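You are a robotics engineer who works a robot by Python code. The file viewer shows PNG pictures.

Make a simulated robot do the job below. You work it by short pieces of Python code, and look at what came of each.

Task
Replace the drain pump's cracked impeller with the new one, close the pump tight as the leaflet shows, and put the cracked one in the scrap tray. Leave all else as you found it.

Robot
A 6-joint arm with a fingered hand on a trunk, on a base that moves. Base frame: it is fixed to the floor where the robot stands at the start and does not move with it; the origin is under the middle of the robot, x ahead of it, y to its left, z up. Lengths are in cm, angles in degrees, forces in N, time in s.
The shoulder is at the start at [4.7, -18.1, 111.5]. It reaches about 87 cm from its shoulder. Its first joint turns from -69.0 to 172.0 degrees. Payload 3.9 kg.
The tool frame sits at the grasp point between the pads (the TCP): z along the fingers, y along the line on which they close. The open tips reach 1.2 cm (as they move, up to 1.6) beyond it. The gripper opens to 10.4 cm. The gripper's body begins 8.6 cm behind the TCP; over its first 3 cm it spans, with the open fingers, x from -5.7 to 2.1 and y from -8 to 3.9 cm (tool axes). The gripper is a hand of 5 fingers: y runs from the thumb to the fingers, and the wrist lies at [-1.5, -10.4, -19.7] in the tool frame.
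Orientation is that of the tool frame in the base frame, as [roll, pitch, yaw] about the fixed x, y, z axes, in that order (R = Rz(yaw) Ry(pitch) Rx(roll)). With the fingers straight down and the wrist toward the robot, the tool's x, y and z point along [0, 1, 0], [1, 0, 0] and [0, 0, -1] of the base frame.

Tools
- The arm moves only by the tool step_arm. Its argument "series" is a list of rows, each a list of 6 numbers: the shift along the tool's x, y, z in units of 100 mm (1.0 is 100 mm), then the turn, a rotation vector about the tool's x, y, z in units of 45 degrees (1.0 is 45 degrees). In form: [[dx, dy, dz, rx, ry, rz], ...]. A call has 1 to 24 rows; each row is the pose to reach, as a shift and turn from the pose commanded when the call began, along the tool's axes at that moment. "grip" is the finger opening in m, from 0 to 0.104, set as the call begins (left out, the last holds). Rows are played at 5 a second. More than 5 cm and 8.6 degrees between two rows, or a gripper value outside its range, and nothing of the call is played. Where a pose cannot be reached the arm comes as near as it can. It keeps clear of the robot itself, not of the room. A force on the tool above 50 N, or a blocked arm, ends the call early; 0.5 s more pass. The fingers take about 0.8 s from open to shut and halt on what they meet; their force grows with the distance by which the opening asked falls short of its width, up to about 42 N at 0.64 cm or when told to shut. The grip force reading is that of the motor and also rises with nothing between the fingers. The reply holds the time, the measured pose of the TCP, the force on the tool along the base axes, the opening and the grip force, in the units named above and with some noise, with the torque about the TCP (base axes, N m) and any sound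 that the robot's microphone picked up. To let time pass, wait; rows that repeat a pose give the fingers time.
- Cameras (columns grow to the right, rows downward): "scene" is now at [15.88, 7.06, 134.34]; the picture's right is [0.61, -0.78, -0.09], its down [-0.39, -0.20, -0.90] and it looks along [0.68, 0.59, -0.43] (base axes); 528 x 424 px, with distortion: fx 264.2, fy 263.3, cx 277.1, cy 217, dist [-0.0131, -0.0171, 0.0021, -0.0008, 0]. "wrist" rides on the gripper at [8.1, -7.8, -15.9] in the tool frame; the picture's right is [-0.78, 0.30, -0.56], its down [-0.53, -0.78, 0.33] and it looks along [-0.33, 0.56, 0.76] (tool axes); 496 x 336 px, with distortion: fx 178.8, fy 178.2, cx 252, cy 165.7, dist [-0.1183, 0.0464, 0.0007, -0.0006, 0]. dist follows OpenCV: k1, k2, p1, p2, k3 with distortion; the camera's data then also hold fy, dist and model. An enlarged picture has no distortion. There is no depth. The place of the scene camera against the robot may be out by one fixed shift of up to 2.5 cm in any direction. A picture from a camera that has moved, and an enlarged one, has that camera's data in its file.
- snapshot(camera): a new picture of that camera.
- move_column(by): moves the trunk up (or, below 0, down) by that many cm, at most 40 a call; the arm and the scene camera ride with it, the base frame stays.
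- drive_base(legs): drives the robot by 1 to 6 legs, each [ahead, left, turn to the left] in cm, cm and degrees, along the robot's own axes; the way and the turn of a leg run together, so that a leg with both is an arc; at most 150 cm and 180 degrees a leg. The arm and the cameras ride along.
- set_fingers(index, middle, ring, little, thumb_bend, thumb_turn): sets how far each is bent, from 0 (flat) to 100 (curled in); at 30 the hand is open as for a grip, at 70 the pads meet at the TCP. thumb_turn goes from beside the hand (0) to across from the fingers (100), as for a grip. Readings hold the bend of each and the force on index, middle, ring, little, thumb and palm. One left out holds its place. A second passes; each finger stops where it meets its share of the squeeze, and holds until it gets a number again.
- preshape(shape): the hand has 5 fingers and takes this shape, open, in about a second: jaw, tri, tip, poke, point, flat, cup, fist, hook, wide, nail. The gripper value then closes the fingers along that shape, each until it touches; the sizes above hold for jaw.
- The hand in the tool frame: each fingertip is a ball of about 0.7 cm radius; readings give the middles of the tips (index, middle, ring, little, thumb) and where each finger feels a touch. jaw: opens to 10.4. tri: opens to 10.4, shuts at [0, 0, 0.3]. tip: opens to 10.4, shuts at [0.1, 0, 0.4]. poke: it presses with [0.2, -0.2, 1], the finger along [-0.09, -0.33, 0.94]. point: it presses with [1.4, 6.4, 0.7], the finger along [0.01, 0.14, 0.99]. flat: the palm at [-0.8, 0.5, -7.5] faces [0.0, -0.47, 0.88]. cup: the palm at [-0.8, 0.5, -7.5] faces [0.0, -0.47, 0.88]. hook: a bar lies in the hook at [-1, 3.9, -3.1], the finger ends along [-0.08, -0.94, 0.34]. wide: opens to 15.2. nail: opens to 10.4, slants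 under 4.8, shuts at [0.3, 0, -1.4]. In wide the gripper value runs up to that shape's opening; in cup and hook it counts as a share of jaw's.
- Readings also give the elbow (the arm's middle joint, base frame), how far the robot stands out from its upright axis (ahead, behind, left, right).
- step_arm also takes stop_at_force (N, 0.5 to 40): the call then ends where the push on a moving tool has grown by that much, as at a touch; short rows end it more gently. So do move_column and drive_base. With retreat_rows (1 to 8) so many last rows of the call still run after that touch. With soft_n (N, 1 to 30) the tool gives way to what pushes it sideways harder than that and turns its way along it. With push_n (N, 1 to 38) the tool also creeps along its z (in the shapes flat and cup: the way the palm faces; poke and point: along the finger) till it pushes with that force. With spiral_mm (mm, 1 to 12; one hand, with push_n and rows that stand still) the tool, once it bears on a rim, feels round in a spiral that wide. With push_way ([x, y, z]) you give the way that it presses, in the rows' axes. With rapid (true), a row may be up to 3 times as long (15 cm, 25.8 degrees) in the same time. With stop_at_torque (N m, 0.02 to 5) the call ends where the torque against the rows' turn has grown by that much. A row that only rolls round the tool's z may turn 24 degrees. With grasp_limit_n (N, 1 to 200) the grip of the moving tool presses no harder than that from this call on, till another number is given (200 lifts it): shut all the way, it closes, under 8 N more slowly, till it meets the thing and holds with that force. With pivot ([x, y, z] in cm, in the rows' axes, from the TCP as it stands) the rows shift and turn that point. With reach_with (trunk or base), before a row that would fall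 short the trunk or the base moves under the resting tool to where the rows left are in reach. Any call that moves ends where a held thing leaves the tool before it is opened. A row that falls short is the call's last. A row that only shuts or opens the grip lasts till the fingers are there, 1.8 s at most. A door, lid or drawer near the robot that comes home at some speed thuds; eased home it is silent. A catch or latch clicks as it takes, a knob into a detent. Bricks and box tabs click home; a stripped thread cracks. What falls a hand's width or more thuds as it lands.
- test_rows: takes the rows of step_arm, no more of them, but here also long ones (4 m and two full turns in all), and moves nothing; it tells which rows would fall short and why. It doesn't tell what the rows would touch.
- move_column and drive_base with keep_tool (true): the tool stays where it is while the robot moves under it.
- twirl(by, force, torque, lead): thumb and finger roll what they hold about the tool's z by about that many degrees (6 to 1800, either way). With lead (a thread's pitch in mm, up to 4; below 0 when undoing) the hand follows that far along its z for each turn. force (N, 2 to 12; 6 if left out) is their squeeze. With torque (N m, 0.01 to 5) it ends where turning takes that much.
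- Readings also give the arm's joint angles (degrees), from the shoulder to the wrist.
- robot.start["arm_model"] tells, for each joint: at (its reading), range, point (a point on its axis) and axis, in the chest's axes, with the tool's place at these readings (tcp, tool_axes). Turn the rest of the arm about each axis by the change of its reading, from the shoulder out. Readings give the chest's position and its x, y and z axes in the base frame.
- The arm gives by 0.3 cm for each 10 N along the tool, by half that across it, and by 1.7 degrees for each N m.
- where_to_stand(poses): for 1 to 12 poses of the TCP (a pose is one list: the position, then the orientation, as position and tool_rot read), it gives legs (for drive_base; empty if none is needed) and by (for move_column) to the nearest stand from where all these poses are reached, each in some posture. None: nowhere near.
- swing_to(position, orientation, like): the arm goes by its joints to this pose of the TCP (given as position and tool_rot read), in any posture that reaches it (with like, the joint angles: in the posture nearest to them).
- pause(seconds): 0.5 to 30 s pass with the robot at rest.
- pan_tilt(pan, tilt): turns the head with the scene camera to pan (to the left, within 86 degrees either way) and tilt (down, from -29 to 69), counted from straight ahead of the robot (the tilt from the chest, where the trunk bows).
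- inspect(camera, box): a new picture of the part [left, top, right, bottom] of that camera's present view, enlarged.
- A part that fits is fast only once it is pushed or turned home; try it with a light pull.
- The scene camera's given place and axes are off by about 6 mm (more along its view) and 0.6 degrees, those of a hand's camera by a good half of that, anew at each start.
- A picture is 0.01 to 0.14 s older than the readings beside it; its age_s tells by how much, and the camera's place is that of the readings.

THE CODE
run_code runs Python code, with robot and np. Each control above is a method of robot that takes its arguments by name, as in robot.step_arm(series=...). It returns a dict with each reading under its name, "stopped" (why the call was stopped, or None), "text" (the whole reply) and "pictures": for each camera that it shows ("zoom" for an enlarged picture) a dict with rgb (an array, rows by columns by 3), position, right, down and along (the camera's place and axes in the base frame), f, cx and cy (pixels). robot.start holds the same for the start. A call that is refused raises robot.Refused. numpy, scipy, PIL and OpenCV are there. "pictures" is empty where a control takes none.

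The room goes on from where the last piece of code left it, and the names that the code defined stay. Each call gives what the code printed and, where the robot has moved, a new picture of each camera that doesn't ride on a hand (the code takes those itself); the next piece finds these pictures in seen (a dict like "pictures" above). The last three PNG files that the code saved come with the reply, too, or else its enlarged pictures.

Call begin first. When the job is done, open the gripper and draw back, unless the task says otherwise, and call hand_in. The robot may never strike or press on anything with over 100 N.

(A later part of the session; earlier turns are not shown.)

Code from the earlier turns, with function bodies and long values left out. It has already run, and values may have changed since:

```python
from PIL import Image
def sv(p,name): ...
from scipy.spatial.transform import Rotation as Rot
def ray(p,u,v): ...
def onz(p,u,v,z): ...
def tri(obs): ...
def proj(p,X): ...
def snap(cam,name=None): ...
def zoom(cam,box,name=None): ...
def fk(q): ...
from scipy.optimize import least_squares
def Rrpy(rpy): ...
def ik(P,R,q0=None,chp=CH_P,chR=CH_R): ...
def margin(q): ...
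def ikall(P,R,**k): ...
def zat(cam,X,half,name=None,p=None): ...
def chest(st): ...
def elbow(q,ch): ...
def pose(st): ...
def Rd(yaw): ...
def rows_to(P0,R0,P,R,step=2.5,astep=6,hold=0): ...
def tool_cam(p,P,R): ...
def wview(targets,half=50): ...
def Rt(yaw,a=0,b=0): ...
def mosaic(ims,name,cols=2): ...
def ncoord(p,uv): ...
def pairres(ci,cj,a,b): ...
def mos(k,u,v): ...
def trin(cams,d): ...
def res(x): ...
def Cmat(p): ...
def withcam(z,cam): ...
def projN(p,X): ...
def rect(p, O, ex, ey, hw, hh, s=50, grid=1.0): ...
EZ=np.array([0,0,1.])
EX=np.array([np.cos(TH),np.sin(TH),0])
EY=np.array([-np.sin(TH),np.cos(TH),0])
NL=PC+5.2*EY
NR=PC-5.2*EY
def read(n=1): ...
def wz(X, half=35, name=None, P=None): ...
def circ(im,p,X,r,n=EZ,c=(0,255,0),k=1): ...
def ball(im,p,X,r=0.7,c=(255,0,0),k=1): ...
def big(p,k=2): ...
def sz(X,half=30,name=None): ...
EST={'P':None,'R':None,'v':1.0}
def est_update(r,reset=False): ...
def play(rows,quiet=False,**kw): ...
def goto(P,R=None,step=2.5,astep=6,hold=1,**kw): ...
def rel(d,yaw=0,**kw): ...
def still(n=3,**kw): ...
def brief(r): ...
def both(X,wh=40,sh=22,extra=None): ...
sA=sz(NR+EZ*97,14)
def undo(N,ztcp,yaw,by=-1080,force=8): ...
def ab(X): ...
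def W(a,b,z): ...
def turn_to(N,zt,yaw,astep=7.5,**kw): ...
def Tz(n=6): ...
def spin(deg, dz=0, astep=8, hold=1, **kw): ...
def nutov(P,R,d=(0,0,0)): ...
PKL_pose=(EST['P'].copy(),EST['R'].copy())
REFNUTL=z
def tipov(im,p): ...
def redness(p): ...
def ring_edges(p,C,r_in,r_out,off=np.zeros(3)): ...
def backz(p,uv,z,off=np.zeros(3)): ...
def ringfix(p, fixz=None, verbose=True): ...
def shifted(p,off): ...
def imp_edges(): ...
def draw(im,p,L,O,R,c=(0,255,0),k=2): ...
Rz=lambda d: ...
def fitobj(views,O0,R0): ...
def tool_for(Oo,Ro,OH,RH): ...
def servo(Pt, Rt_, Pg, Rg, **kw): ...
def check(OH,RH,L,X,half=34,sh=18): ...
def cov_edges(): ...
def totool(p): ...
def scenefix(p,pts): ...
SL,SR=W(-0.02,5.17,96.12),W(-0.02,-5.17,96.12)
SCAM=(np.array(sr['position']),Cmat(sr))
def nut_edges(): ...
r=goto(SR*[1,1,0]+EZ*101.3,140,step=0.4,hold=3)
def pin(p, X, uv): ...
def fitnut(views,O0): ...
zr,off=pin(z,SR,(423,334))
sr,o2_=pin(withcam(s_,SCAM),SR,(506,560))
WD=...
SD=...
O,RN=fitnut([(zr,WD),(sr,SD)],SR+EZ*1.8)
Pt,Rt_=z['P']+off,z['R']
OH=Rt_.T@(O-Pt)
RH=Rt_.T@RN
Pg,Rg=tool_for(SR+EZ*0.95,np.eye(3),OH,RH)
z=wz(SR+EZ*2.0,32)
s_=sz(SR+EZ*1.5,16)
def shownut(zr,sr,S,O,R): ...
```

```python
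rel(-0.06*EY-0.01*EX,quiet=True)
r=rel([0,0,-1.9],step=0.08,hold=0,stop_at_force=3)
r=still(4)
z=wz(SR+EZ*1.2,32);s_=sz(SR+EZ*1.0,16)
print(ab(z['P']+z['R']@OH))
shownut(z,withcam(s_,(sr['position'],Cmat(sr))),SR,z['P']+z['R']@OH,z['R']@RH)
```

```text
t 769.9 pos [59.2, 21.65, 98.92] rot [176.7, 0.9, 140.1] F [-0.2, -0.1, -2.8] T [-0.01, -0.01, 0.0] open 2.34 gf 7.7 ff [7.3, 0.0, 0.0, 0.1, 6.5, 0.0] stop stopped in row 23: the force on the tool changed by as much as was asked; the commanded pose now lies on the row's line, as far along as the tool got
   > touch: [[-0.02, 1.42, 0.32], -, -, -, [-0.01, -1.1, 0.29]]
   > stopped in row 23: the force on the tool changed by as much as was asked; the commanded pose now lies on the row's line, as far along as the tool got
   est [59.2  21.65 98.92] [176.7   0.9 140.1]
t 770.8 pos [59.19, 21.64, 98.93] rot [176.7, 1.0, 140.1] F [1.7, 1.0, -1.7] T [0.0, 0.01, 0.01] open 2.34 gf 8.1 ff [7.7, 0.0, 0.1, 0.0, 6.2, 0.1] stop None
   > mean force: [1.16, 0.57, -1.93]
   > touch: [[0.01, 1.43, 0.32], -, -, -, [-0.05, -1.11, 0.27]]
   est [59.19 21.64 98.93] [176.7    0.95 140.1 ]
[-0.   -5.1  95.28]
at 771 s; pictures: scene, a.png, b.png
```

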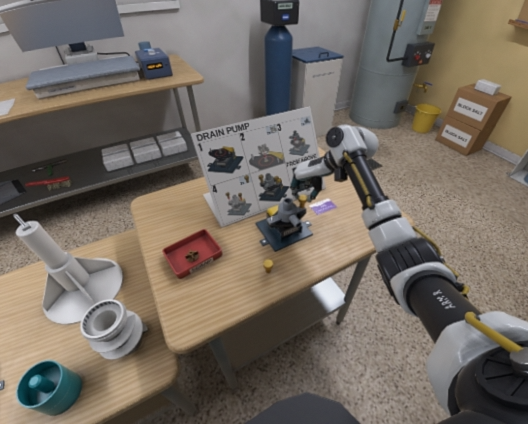

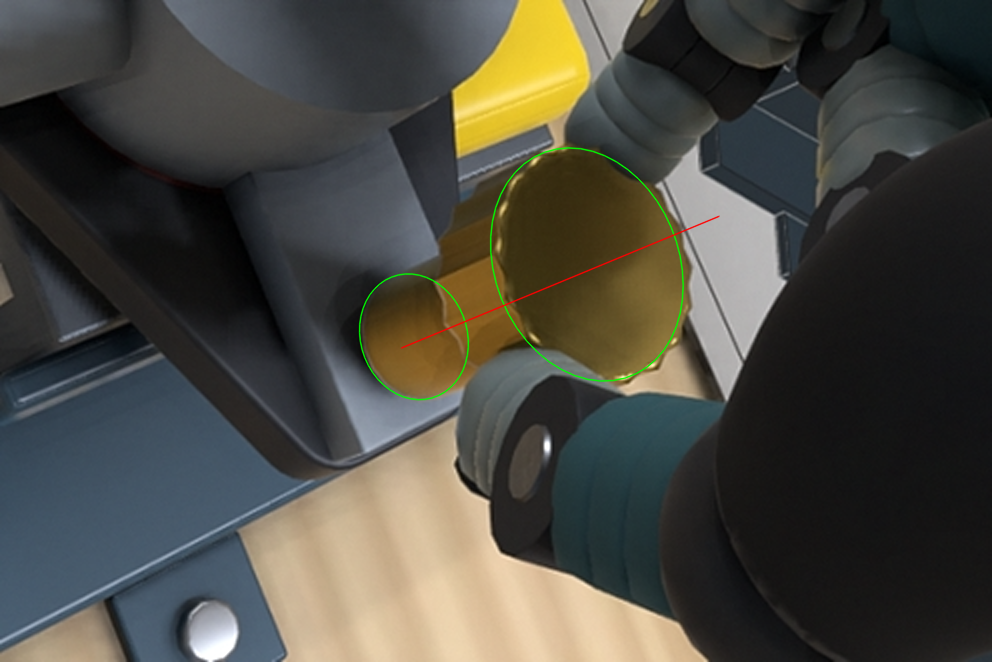

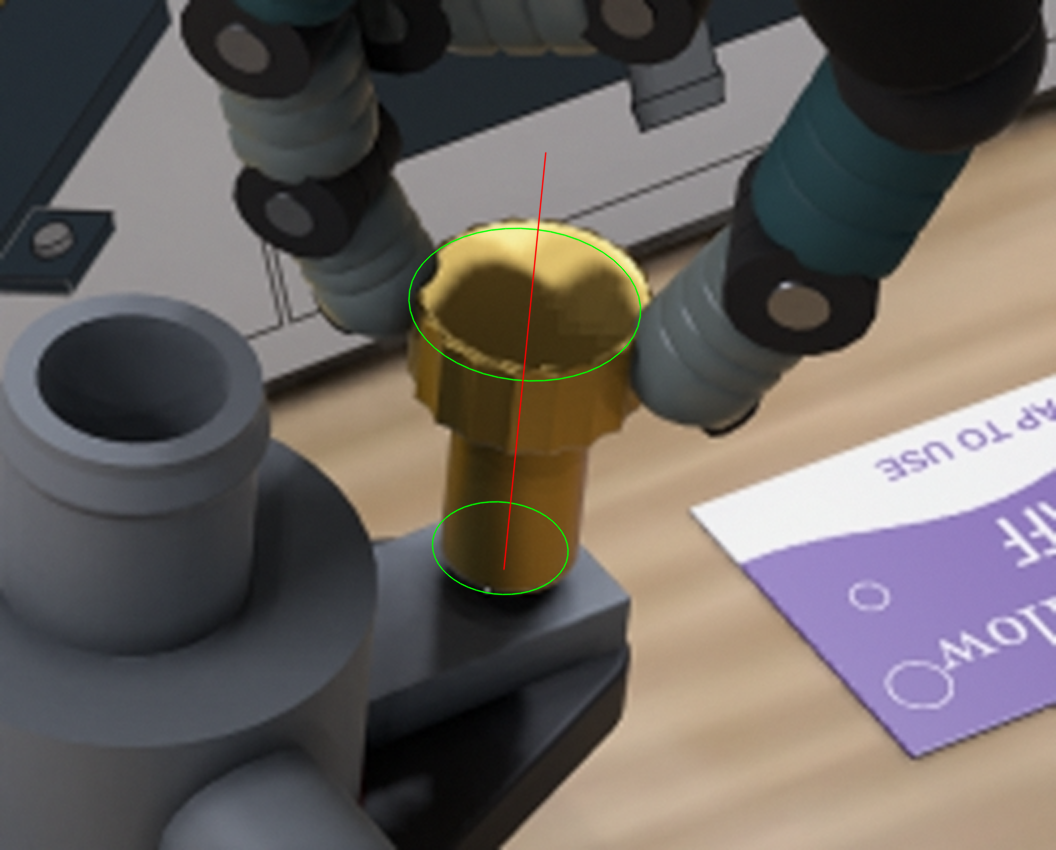

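```python
def orbit(C,deg,dz=0,astep=8,hold=1,**kw):
    # turn about the vertical through C (in the EST frame); deg ccw from above
    P0,R0=EST['P'],EST['R'];n=int(np.ceil(abs(deg)/astep));rows=[];C=np.array([C[0],C[1],P0[2]])
    for i in range(1,n+1):
        Rr=Rz(deg*i/n);P=C+Rr@(P0-C)+EZ*dz*i/n
        rows.append(np.r_[R0.T@(P-P0)/10,np.degrees(Rot.from_matrix(R0.T@Rr@R0).as_rotvec())/45].tolist())
    return play(rows+[rows[-1]]*hold,**kw)
r=rel([0.03,0.015,-0.12],hold=4)
Cn=EST['P']+EST['R']@(OH+RH@np.array([0,0,3.2]))
r=orbit(Cn,-80,-0.03,astep=5,hold=4)
r=still(3,grip=0.034,quiet=True)
goto(SR*[1,1,0]+EZ*98.78,143,quiet=True)
s_=sz(SR+EZ*1.0,16);sA_=withcam(s_,SCAM)
mosaic([rect(p,NR+EZ*97,-EY,EZ,2.5,3.5,100,0.5) for p in (sA,s_)],'a.png')
```

```text
t 772.4 pos [59.23, 21.67, 98.91] rot [176.7, 1.0, 140.1] F [2.5, -1.9, -0.8] T [-0.01, 0.02, 0.01] open 2.4 gf 8.0 ff [6.6, 0.1, 0.1, 0.1, 6.1, 0.0] stop None
   > mean force: [1.48, -0.43, -0.52]
   > touch: [[0.0, 1.43, 0.31], -, -, -, [-0.04, -1.26, 0.33]]
   est [59.23 21.66 98.84] [176.7    0.97 140.1 ]
t 776.5 pos [59.13, 21.9, 98.95] rot [176.8, 1.1, 59.6] F [1.8, -3.0, -1.1] T [-0.02, -0.03, 0.01] open 2.46 gf 8.4 ff [8.5, 0.0, 0.0, 0.0, 5.5, 0.0] stop None
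   > mean force: [1.61, -3.57, -0.26]
   > touch: [[-0.05, 1.47, 0.3], -, -, -, [-0.06, -1.07, 0.32]]
   est [59.18 21.98 98.85] [176.73   1.01  59.95]
at 782 s; pictures: scene, a.png
```

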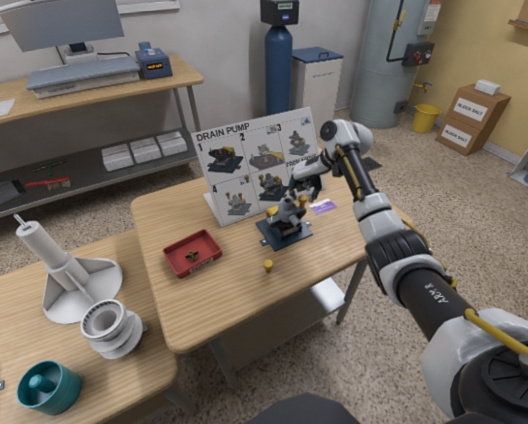

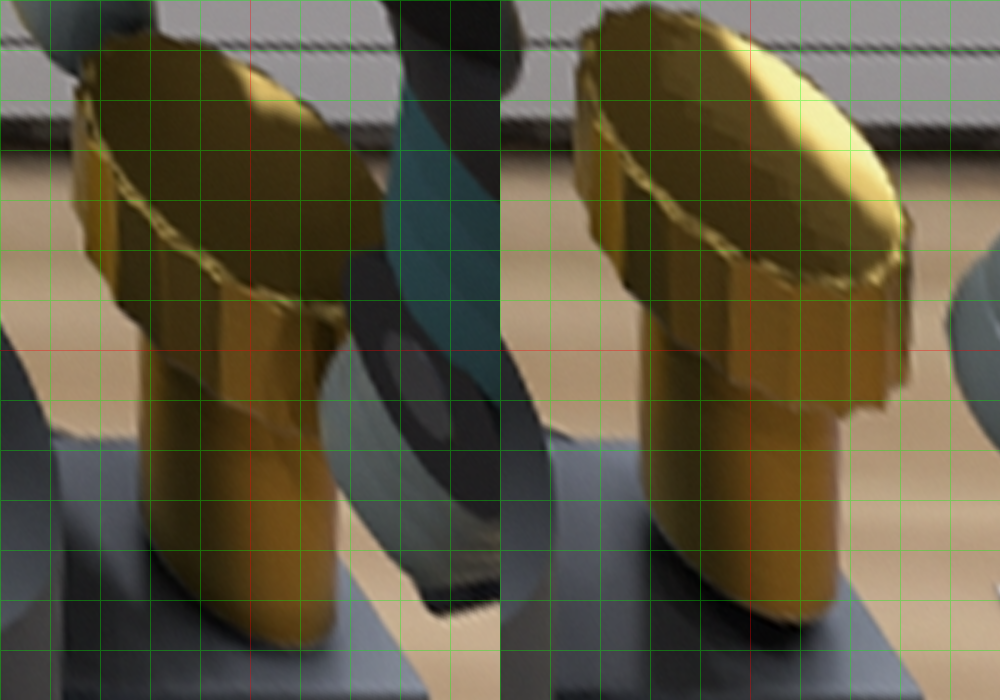

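```python
def stroke_cw(deg=88,g=8,back=True,**kw):
    still(3,grip=0.0,grasp_limit_n=g,quiet=True)
    r=spin(-deg,-deg/3600,hold=3,quiet=True,**kw)
    print(r['position'],r['tool_rot'][2],r.get('mean force'),r['ft_torque'][2],r['opening'],r['grip_force'],r['stopped'], r.get('sound',''))
    still(2,grip=0.034,quiet=True)
    if back: spin(143-Rot.from_matrix(EST['R']).as_euler('xyz',degrees=True)[2],quiet=True)
    return r
for k in range(5): stroke_cw()
s_=sz(SR+EZ*1.0,16)
mosaic([rect(p,NR+EZ*97,-EY,EZ,2.5,3.5,100,0.5) for p in (sA,s_)],'a.png')
```

```text
[59.43, 21.73, 98.83] 55.1 [0.43, -1.84, -0.08] 0.06 2.32 8.2 None 
[59.36, 21.82, 98.82] 55.2 [1.34, 0.31, 0.03] 0.01 1.93 4.0 None 
[59.35, 21.78, 98.82] 54.7 [0.28, -1.17, -0.18] 0.03 2.15 8.0 None 
[59.34, 21.73, 98.76] 54.8 [0.82, -1.59, 0.0] -0.01 2.0 7.8 None 
[59.38, 21.81, 98.65] 55.0 [0.89, -1.5, -0.03] 0.02 2.06 7.9 None
at 828 s; pictures: scene, a.png
```

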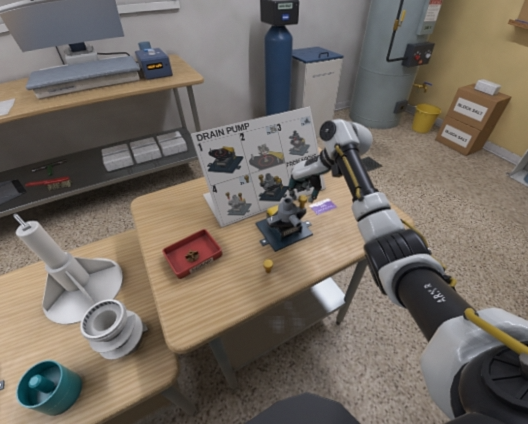

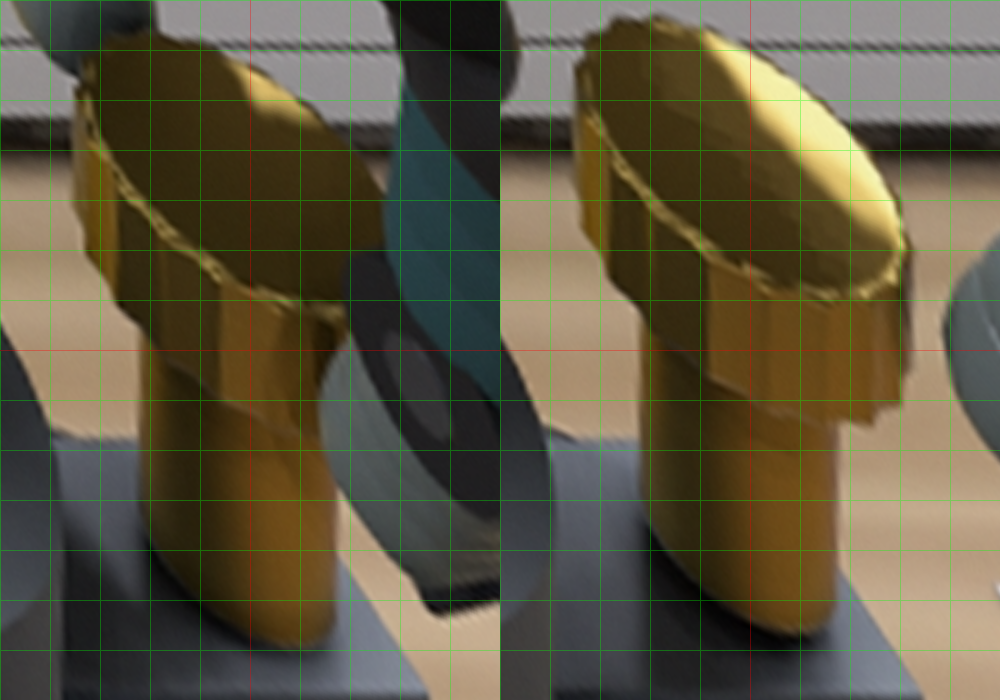

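```python
for k in range(7): stroke_cw()
s_=sz(SR+EZ*1.0,16)
mosaic([rect(p,NR+EZ*97,-EY,EZ,2.5,3.5,100,0.5) for p in (sA,s_)],'a.png')
rel([0,0,3],step=0.6,grip=0.04,quiet=True);rel([0,0,3],quiet=True)
goto(PKL_pose[0]*[1,1,0]+EZ*104,140,grip=0.042,quiet=True);goto(PKL_pose[0]+EZ*3,140,quiet=True)
r=goto(PKL_pose[0]+EZ*0.15,140,step=0.5,stop_at_force=3)
z=wz(EST['P']-EZ*1.5,32,'b.png')
mosaic([rect(totool(p),[0,0,-0.3],[-1,0,0],[0,1,0],3.5,3.5,80,0.5) for p in (REFNUTL,z)],'c.png',2)
```

```text
[59.45, 21.77, 98.77] 55.1 [0.03, -1.62, 0.45] 0.04 2.26 7.9 None 
[59.4, 21.74, 98.71] 55.0 [0.62, -1.84, 0.03] 0.03 2.16 8.2 None 
[59.43, 21.69, 98.61] 55.0 [0.35, -2.26, 0.21] 0.04 2.42 8.4 None 
[59.31, 21.82, 98.59] 55.0 [0.78, -1.01, 0.19] 0.02 2.38 7.9 None 
[59.35, 21.72, 98.78] 54.6 [-0.74, -3.23, 0.08] 0.02 2.15 8.1 None 
[59.4, 21.76, 98.68] 55.1 [1.12, -1.85, 0.14] 0.03 2.23 7.9 None 
[59.36, 21.84, 98.68] 55.0 [1.7, -1.62, 0.12] 0.03 2.27 8.3 None 
t 899.9 pos [46.72, 37.05, 89.59] rot [179.9, -0.1, 139.9] F [-0.3, 0.4, 0.1] T [-0.01, -0.03, 0.02] open 4.04 gf 0.0 ff [0.1, 0.1, 0.1, 0.0, 0.1, 0.0] stop None
   est [46.79 37.08 89.59] [179.97  -0.03 139.97]
at 900 s; pictures: scene, a.png, b.png, c.png
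```

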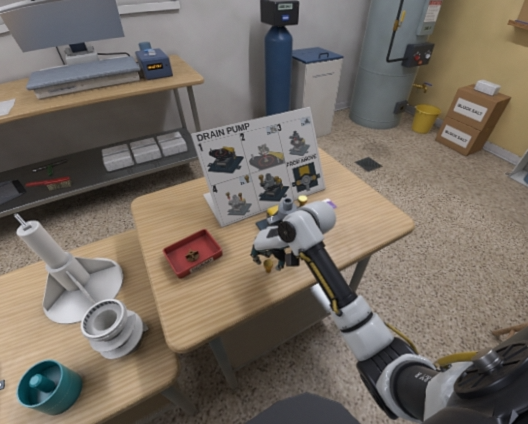

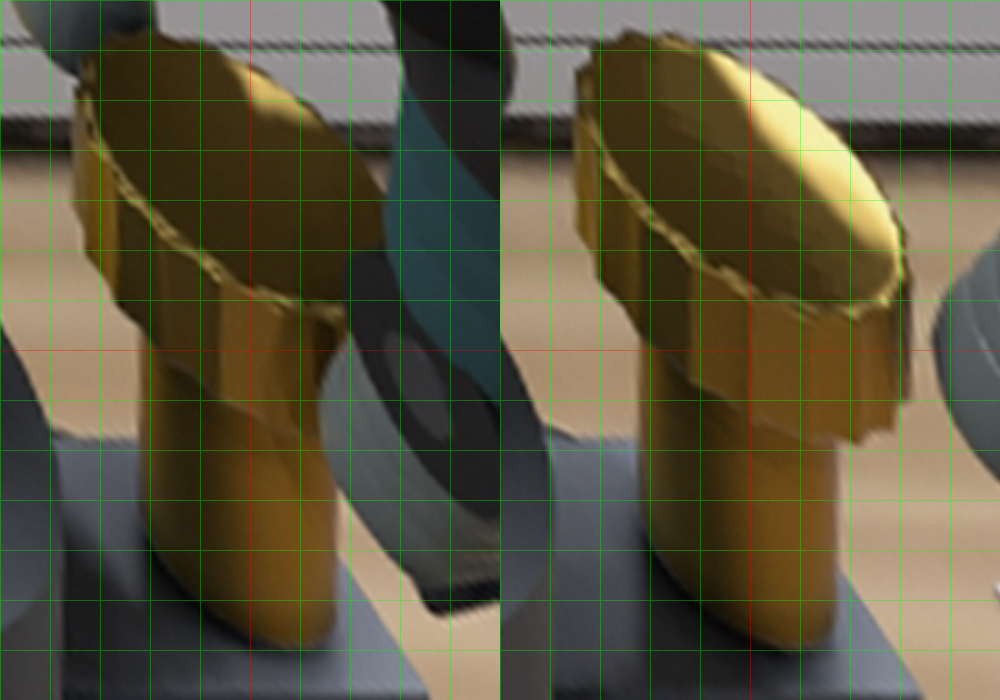

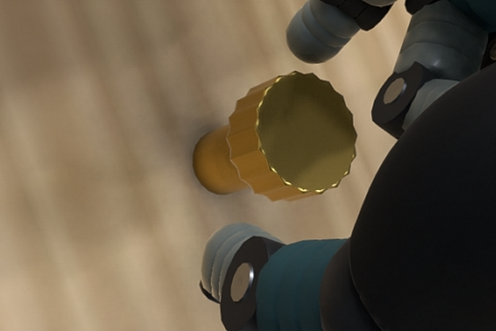

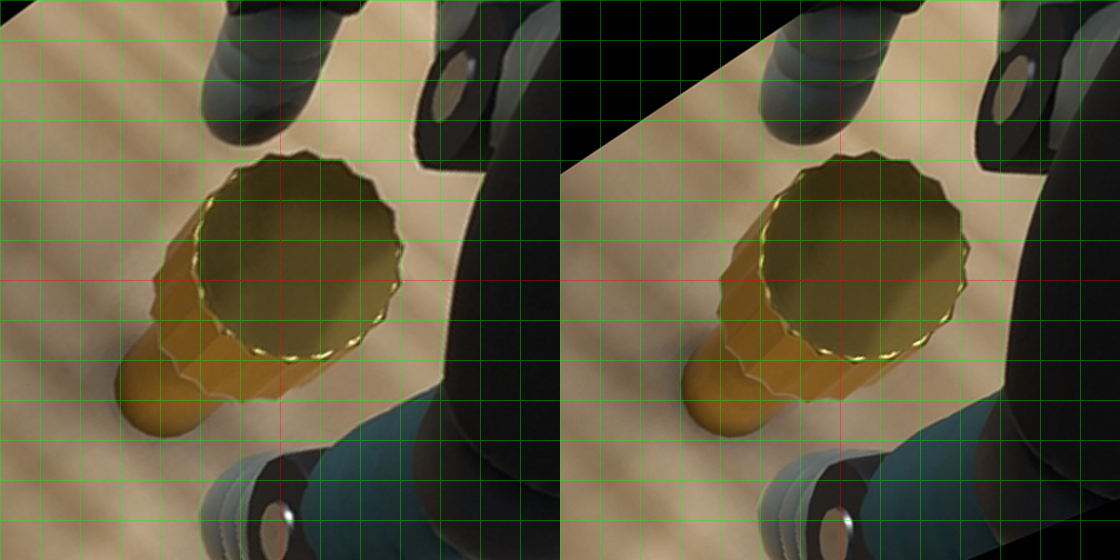

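```python
r=rel(EST['R']@np.array([-0.2,0.2,-0.1]),quiet=True)
r=still(6,grip=0.0,grasp_limit_n=8);print(r['fingertips'])
rel([0,0,2],step=0.4,quiet=True);goto(EST['P']*[1,1,0]+EZ*102.5,135,step=1.5,quiet=True)
goto(SL*[1,1,0]+EZ*102.5,135,step=1.5,quiet=True);r=goto(SL*[1,1,0]+EZ*101.4,135,step=0.4,hold=3)
z=wz(SL+EZ*2.2,32);s_=sz(SL+EZ*2,16)
Image.fromarray(big(z,2)).save('a.png');Image.fromarray(big(s_,2)).save('b.png')
```

```text
t 903.2 pos [46.99, 37.14, 89.65] rot [179.9, -0.1, 139.9] F [-0.6, 0.4, 0.3] T [0.0, 0.01, 0.03] open 1.89 gf 7.7 ff [8.2, 0.0, 0.0, 0.0, 8.5, 0.0] stop None
   > mean force: [0.06, 0.14, 0.0]
   > touch: [[0.12, 1.08, 0.36], -, -, -, [-0.05, -1.56, 0.24]]
   est [47.04 37.12 89.67] [179.94  -0.06 139.94]
[[0.14, 1.69, 0.38], [-0.84, -0.32, -5.7], [-2.51, -0.65, -6.36], [-3.61, -0.71, -6.96], [0.04, -1.98, 0.31]]
t 910.9 pos [57.68, 31.96, 101.42] rot [-180.0, 0.0, 134.8] F [0.0, -0.6, -0.9] T [0.02, 0.01, -0.01] open 1.89 gf 8.0 ff [8.3, 0.0, 0.0, 0.0, 8.3, 0.0] stop None
   > mean force: [0.03, 0.14, -0.92]
   > touch: [[0.09, 1.07, 0.41], -, -, -, [0.03, -1.46, 0.34]]
   est [ 57.73  31.96 101.41] [-180.      0.    134.94]
at 911 s; pictures: scene, a.png, b.png
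```

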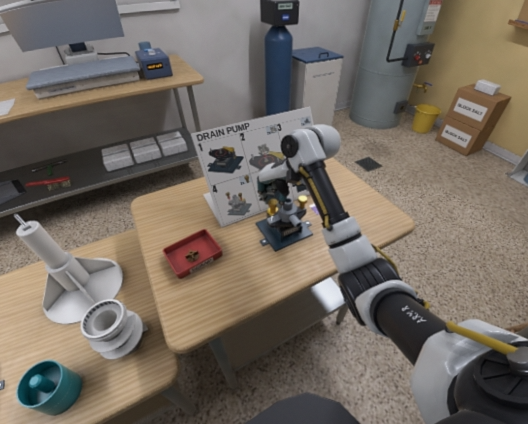

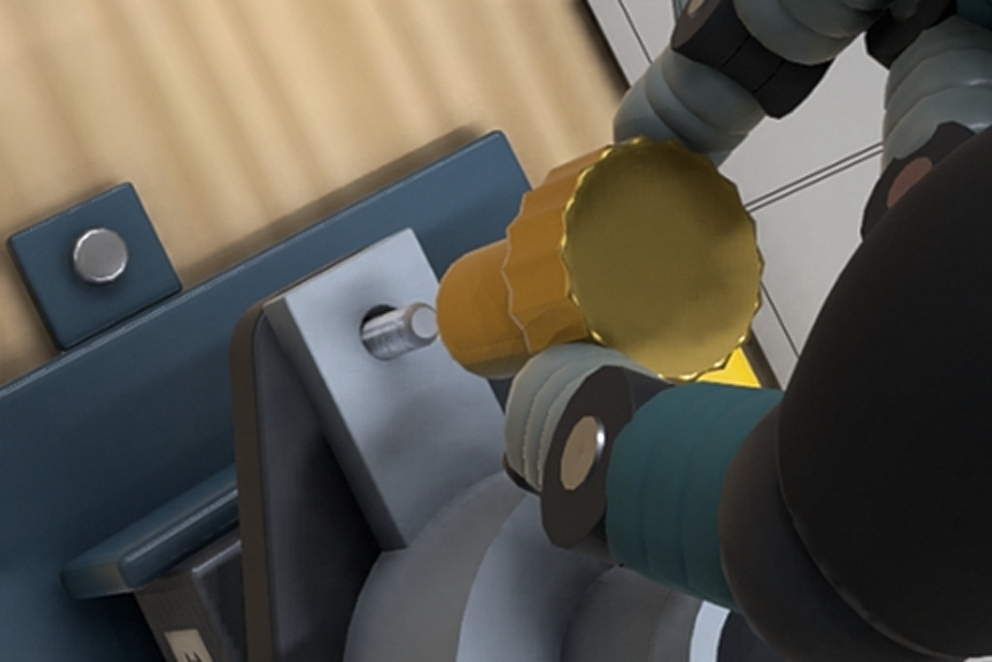

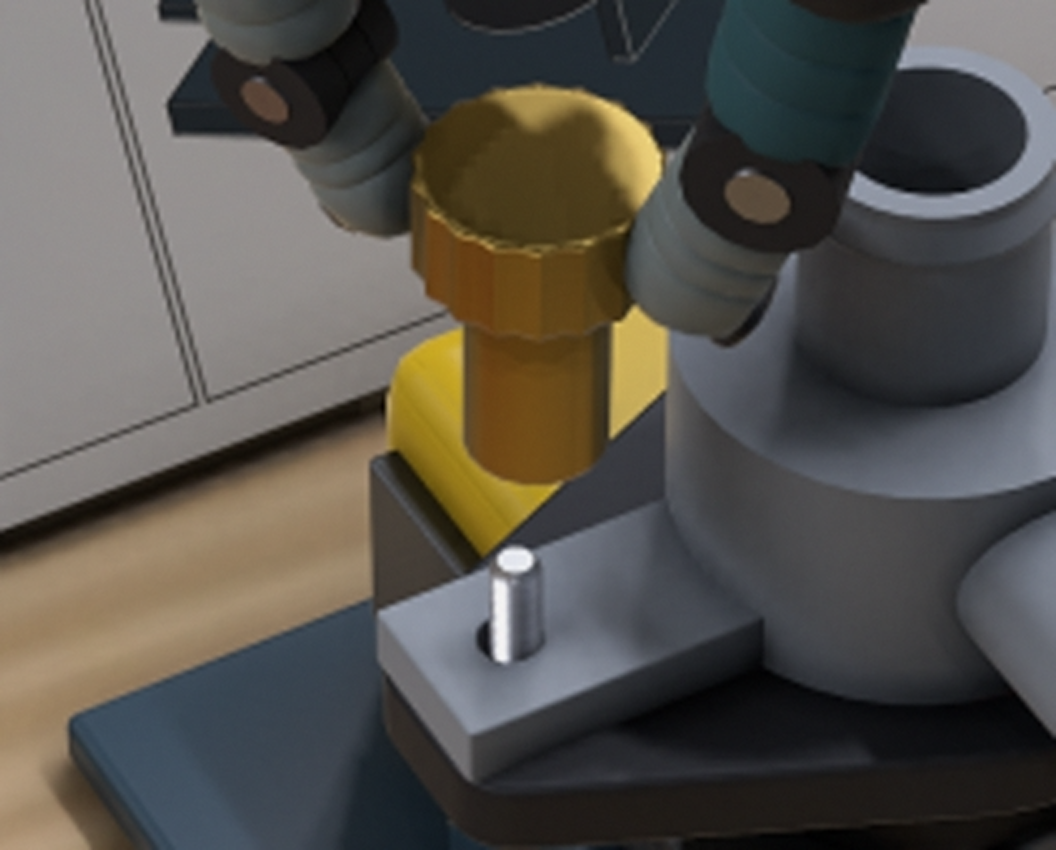

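```python
zr,off=pin(z,SL,(424,322));sr,o2_=pin(withcam(s_,SCAM),SL,(515,559));print(off,o2_)
WD=dict(top=[(641,138),(610,147),(582,172),(566,208),(562,252),(571,297),(590,338),(694,379),(727,366),(751,339),(762,302),(764,262),(756,222),(738,184)],bot=[(443,275),(437,306),(443,338),(465,366),(493,379)],side=[(475,250),(500,239),(512,377)])
SD=dict(top=[(414,166),(436,122),(485,95),(540,84),(600,96),(645,125),(664,160),(610,237),(545,250),(495,245),(450,222)],bot=[(485,470),(535,486),(585,472)],side=[(464,350),(464,430),(612,340),(609,425)])
O,RN=fitnut([(zr,WD),(sr,SD)],SL+EZ*1.8)
im=big(zr);draw(im,zr,nut_edges(),O,RN);im2=big(sr);draw(im2,sr,nut_edges(),O,RN);mosaic([im,im2],'c.png')
Pt,Rt_=z['P']+off,z['R']
OH=Rt_.T@(O-Pt);RH=Rt_.T@RN;print(OH)
Pg,Rg=tool_for(SL+EZ*0.95,np.eye(3),OH,RH)
servo(Pt,Rt_,Pg,Rg,step=0.3,stop_at_force=3)
z=wz(SL+EZ*2.0,32);s_=sz(SL+EZ*1.5,16)
print(ab(z['P']+z['R']@OH))
shownut(z,withcam(s_,(sr['position'],Cmat(sr))),SL,z['P']+z['R']@OH,z['R']@RH)
```

```text
[-0.03 -0.07 -0.02] [-0.02  0.02 -0.02]
nut bottom [-0.27  5.04 98.2 ] tilt(a,b) [1.1 0.7 0. ] rms 1.7 sd [0.02 0.01 0.02 0.   0.  ]
[ 0.08 -0.17  3.22]
t 913.0 pos [57.93, 32.07, 100.47] rot [-179.7, 1.4, 134.9] F [0.5, 0.1, -0.8] T [-0.01, 0.01, -0.02] open 1.72 gf 7.6 ff [7.6, 0.1, 0.1, 0.1, 7.6, 0.0] stop None
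   > mean force: [0.06, 0.41, -0.78]
   > touch: [[-0.01, 1.23, 0.55], -, -, -, [0.07, -1.35, 0.26]]
   est [ 57.92  32.16 100.33] [-179.83    1.33  134.93]
[ 0.02  5.13 97.25]
at 913 s; pictures: scene, a.png, b.png
```

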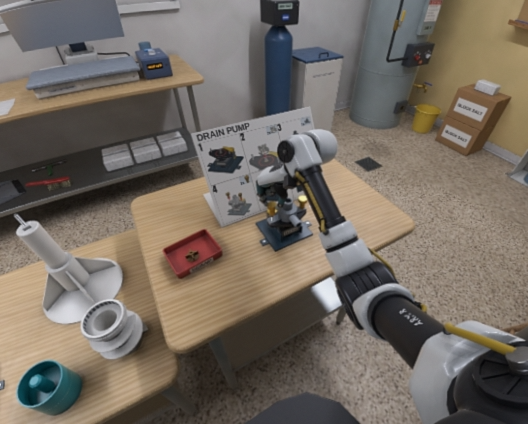

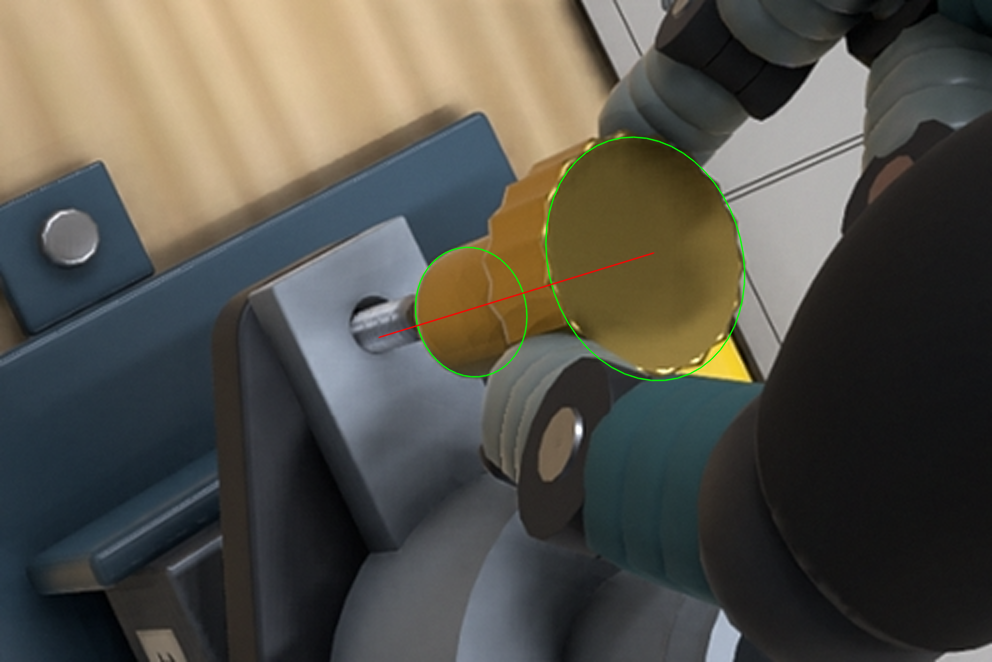

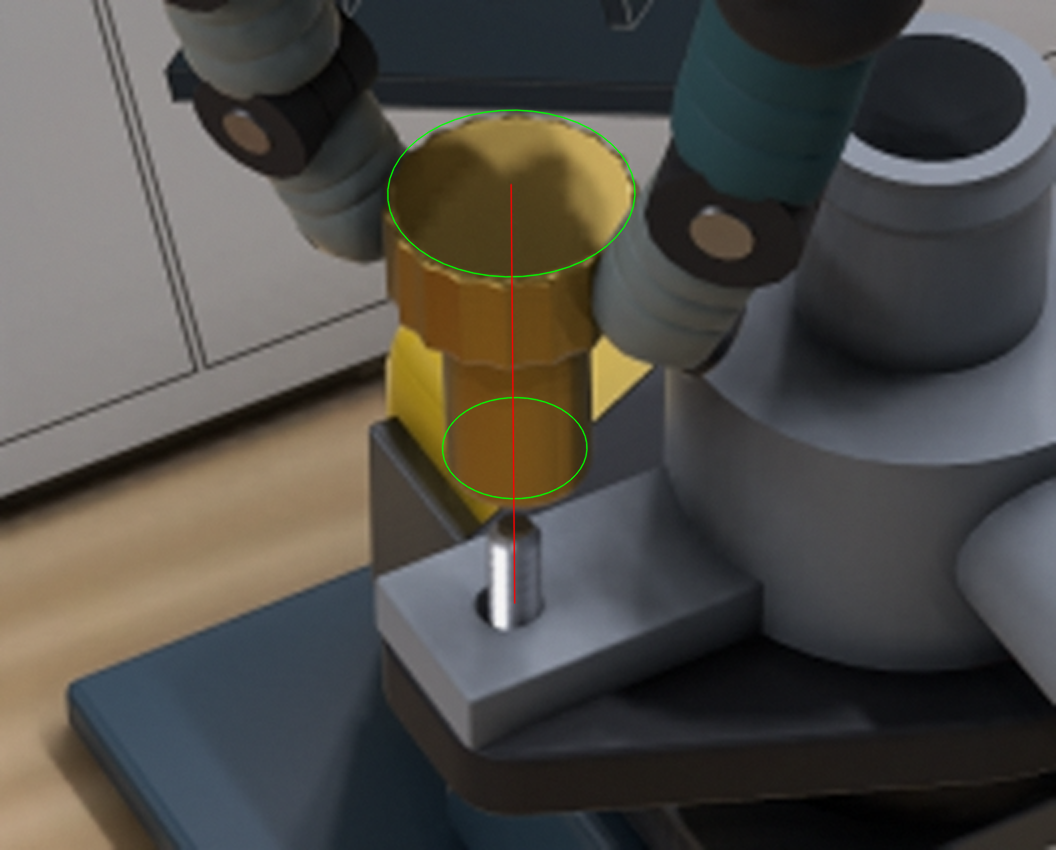

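```python
rel(0.08*EY-0.01*EX,quiet=True)
r=rel([0,0,-1.9],step=0.08,hold=0,stop_at_force=3)
r=still(4)
z=wz(SL+EZ*1.2,32);s_=sz(SL+EZ*1.0,16)
print(ab(z['P']+z['R']@OH))
shownut(z,withcam(s_,(sr['position'],Cmat(sr))),SL,z['P']+z['R']@OH,z['R']@RH)
```

```text
t 917.4 pos [57.87, 32.06, 99.56] rot [-179.7, 1.4, 134.9] F [0.2, -0.1, 0.4] T [0.02, -0.02, -0.02] open 1.8 gf 7.9 ff [8.7, 0.0, 0.1, 0.0, 8.4, 0.0] stop stopped in row 13: the force on the tool changed by as much as was asked; the commanded pose now lies on the row's line, as far along as the tool got
   > touch: [[0.07, 1.12, 0.54], -, -, -, [0.07, -1.5, 0.33]]
   > stopped in row 13: the force on the tool changed by as much as was asked; the commanded pose now lies on the row's line, as far along as the tool got
   est [57.87 32.06 99.56] [-179.7    1.4  134.9]
t 918.3 pos [57.86, 32.05, 99.56] rot [-179.7, 1.4, 134.9] F [-0.5, -0.6, 0.1] T [0.03, -0.02, 0.04] open 1.8 gf 7.6 ff [8.7, 0.0, 0.0, 0.0, 8.4, 0.1] stop None
   > mean force: [0.11, 0.36, 0.79]
   > touch: [[0.05, 1.11, 0.47], -, -, -, [0.03, -1.5, 0.28]]
   est [57.86 32.05 99.56] [-179.7    1.4  134.9]
[-0.05  5.14 96.34]
at 919 s; pictures: scene, a.png, b.png
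```

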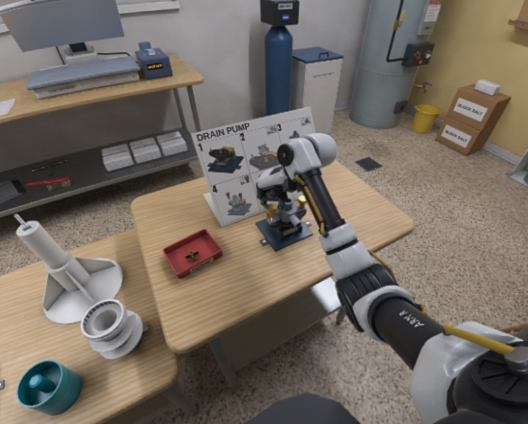

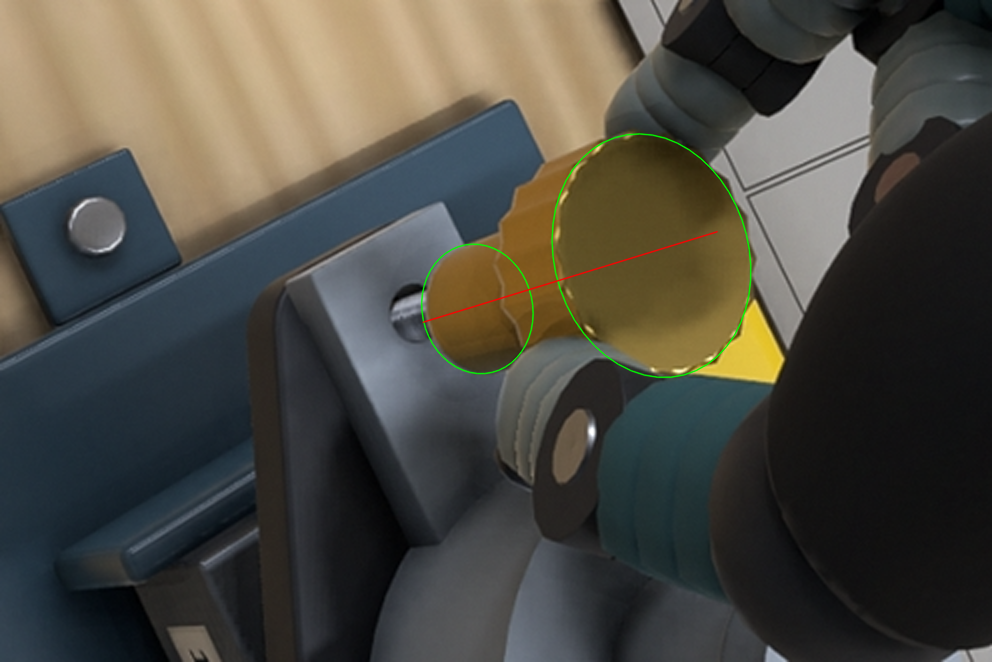

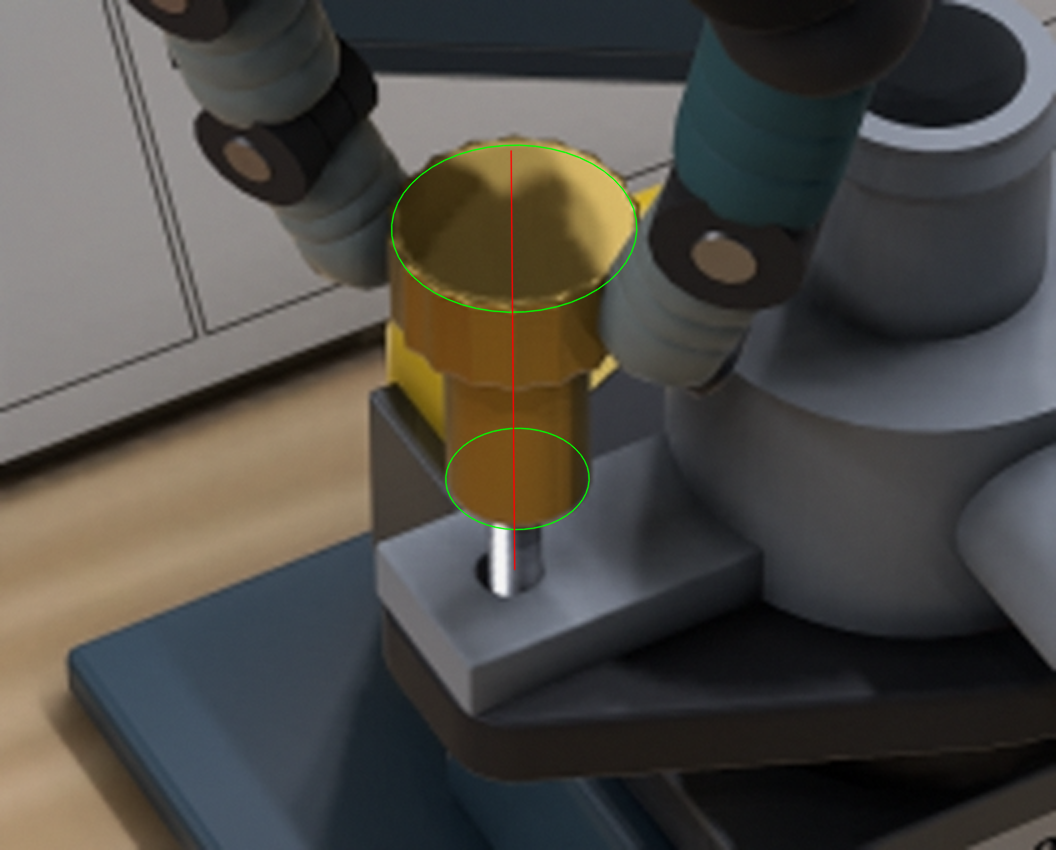

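```python
CE1=onz(zr,(412-.5)/2,(228-.5)/2,94.95);CE2=onz(sr,(471-.5)/2,(735-.5)/2,94.95);print(ab(CE1),ab(CE2))
z2,off2=pin(z,CE1,(443,202));s2,o2_=pin(withcam(s_,(sr['position'],Cmat(sr))),CE2,(470,668));print(off2,o2_)
mosaic([rect(p,SL,-EY,EX,1.5,1.5,170,0.25) for p in (z2,s2,zr,sr)],'a.png')
```

```text
[ 1.09  6.28 94.95] [-1.11  6.33 94.95]
[ 0.08 -0.09  0.04] [0. 0. 0.]
at 919 s; pictures: a.png
```

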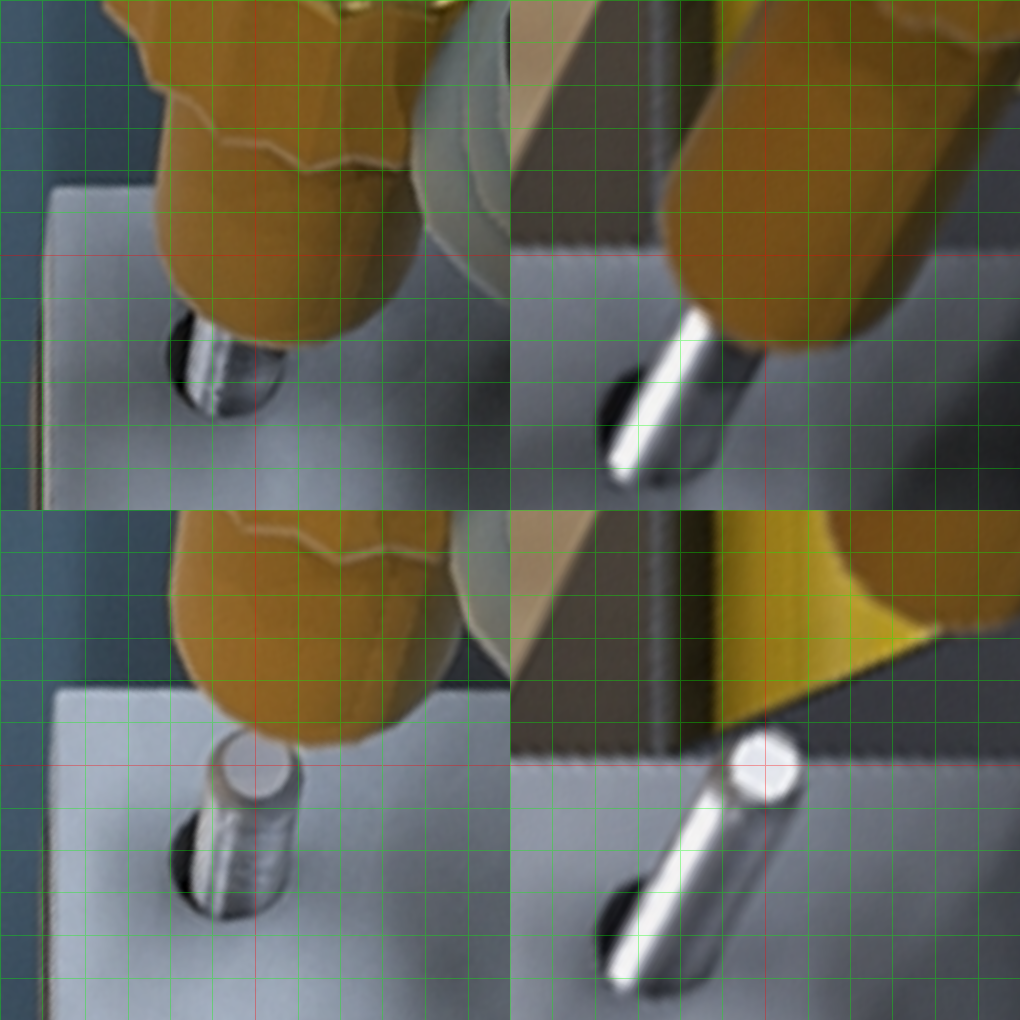

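```python
rel([0,0,0.25],quiet=True);rel(-0.21*EX+0.18*EY,hold=2,quiet=True)
r=rel([0,0,-1.25],step=0.06,hold=0,stop_at_force=3)
r=still(4)
z=wz(SL+EZ*1.2,32);s_=sz(SL+EZ*1.0,16)
print(ab(z['P']+z['R']@OH))
shownut(z,withcam(s_,(sr['position'],Cmat(sr))),SL,z['P']+z['R']@OH,z['R']@RH)
```

```text
t 924.8 pos [57.71, 32.26, 98.68] rot [-179.7, 1.4, 134.8] F [0.6, -2.0, -0.1] T [0.01, 0.0, -0.01] open 1.82 gf 8.1 ff [8.0, 0.0, 0.0, 0.0, 8.5, 0.1] stop stopped in row 21: the force on the tool changed by as much as was asked; the commanded pose now lies on the row's line, as far along as the tool got
   > touch: [[0.0, 1.1, 0.43], -, -, -, [-0.01, -1.55, 0.27]]
   > stopped in row 21: the force on the tool changed by as much as was asked; the commanded pose now lies on the row's line, as far along as the tool got
   est [57.71 32.26 98.68] [-179.7    1.4  134.8]
t 925.6 pos [57.71, 32.26, 98.69] rot [-179.7, 1.4, 134.8] F [2.1, -1.5, -0.2] T [-0.04, 0.01, 0.0] open 1.82 gf 8.4 ff [8.0, 0.1, 0.0, 0.0, 8.6, 0.1] stop None
   > mean force: [1.44, -1.81, 0.11]
   > touch: [[0.01, 1.07, 0.41], -, -, -, [-0.02, -1.52, 0.28]]
   est [57.71 32.26 98.69] [-179.7    1.4  134.8]
[-0.17  5.37 95.47]
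at 926 s; pictures: scene, a.png, b.png
```

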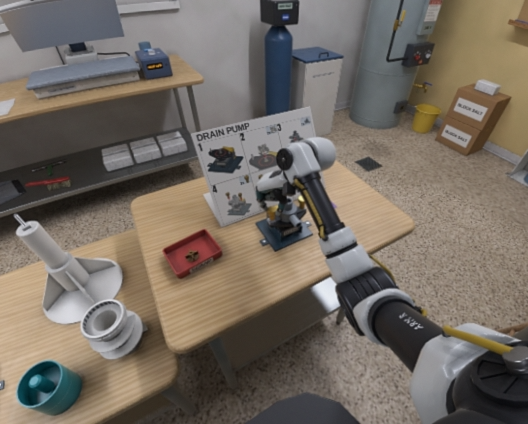

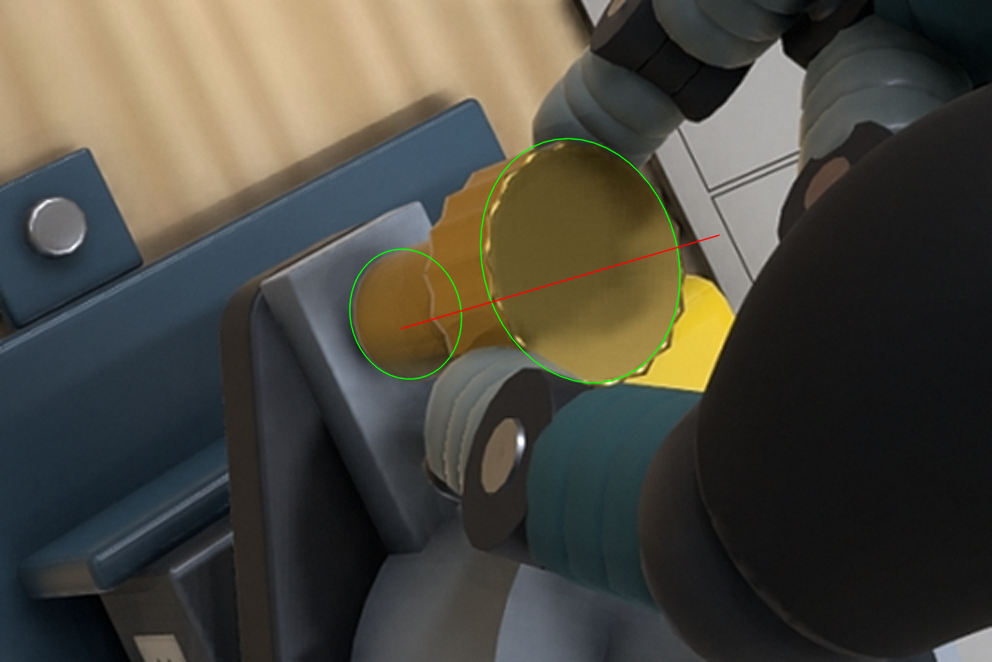

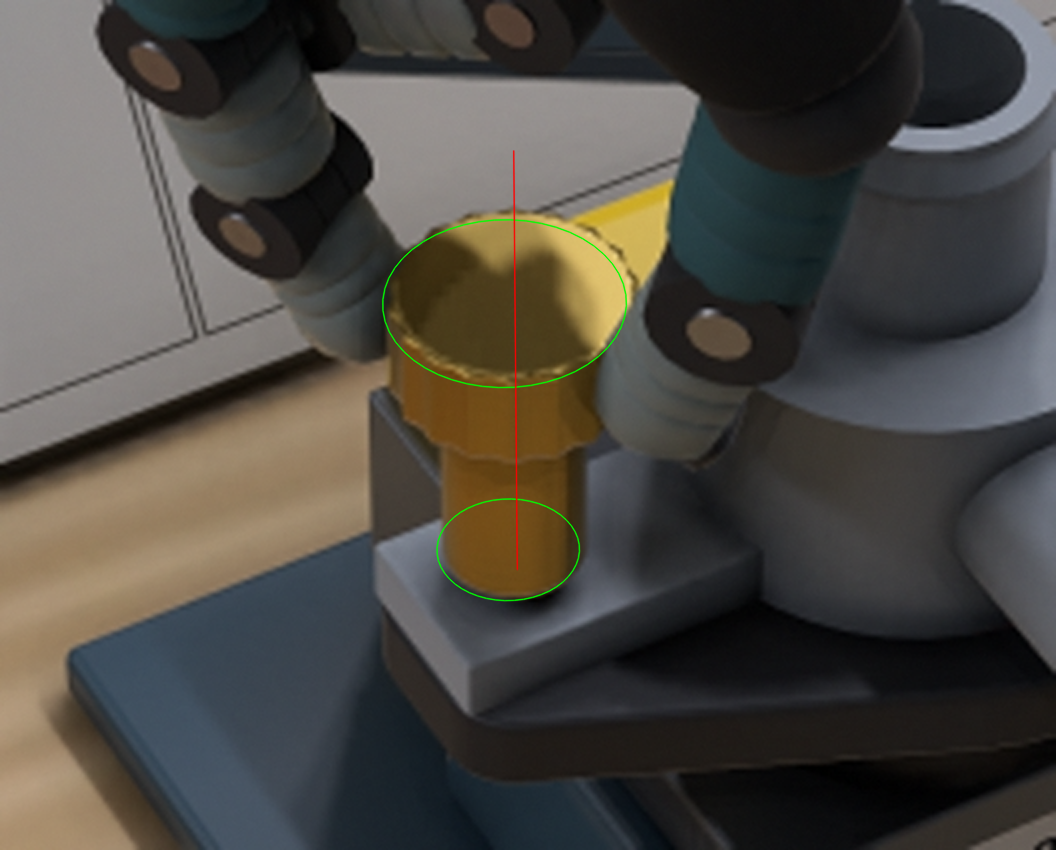

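```python
r=rel([0.04,-0.05,-0.04],hold=4)
Cn=EST['P']+EST['R']@(OH+RH@np.array([0,0,2.9]))
r=orbit(Cn,-78,-0.03,astep=5,hold=4)
r=still(3,grip=0.034,quiet=True)
goto(np.array([57.66,32.08,98.72]),143,quiet=True)
sL0=sz(SL+EZ*1.0,16)
for k in range(4): stroke_cw()
s_=sz(SL+EZ*1.0,16)
mosaic([rect(p,NL+EZ*97,-EY,EZ,2.5,3.5,100,0.5) for p in (sL0,s_)],'a.png')
```

```text
t 927.2 pos [57.7, 32.26, 98.69] rot [-179.7, 1.4, 134.8] F [0.9, -2.6, 0.3] T [-0.03, 0.0, -0.01] open 1.82 gf 7.6 ff [7.9, 0.0, 0.1, 0.1, 8.7, 0.0] stop None
   > mean force: [1.48, -2.36, -0.26]
   > touch: [[-0.02, 1.05, 0.44], -, -, -, [0.01, -1.49, 0.33]]
   est [57.73 32.23 98.66] [-179.7    1.4  134.8]
t 931.3 pos [57.82, 32.09, 98.88] rot [180.0, 0.9, 57.1] F [2.6, 0.0, -0.1] T [-0.05, -0.05, 0.04] open 1.63 gf 8.4 ff [9.6, 0.0, 0.1, 0.1, 6.8, 0.1] stop None
   > mean force: [3.23, -0.68, 0.15]
   > touch: [[-0.02, 1.2, 0.49], -, -, -, [0.12, -1.35, 0.28]]
   est [57.77 32.03 98.7 ] [-179.79    1.25   56.89]
[57.65, 32.05, 98.63] 54.9 [3.22, 0.37, 0.11] 0.05 1.88 8.0 None 
[57.54, 32.1, 98.72] 54.9 [3.11, -0.19, 1.08] 0.01 2.0 7.9 None 
[57.63, 32.16, 98.66] 55.0 [2.11, -1.26, -0.01] 0.02 2.19 7.7 None 
[57.62, 32.04, 98.57] 54.9 [1.71, -1.63, 0.02] 0.06 2.21 8.5 None
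at 973 s; pictures: scene, a.png
```

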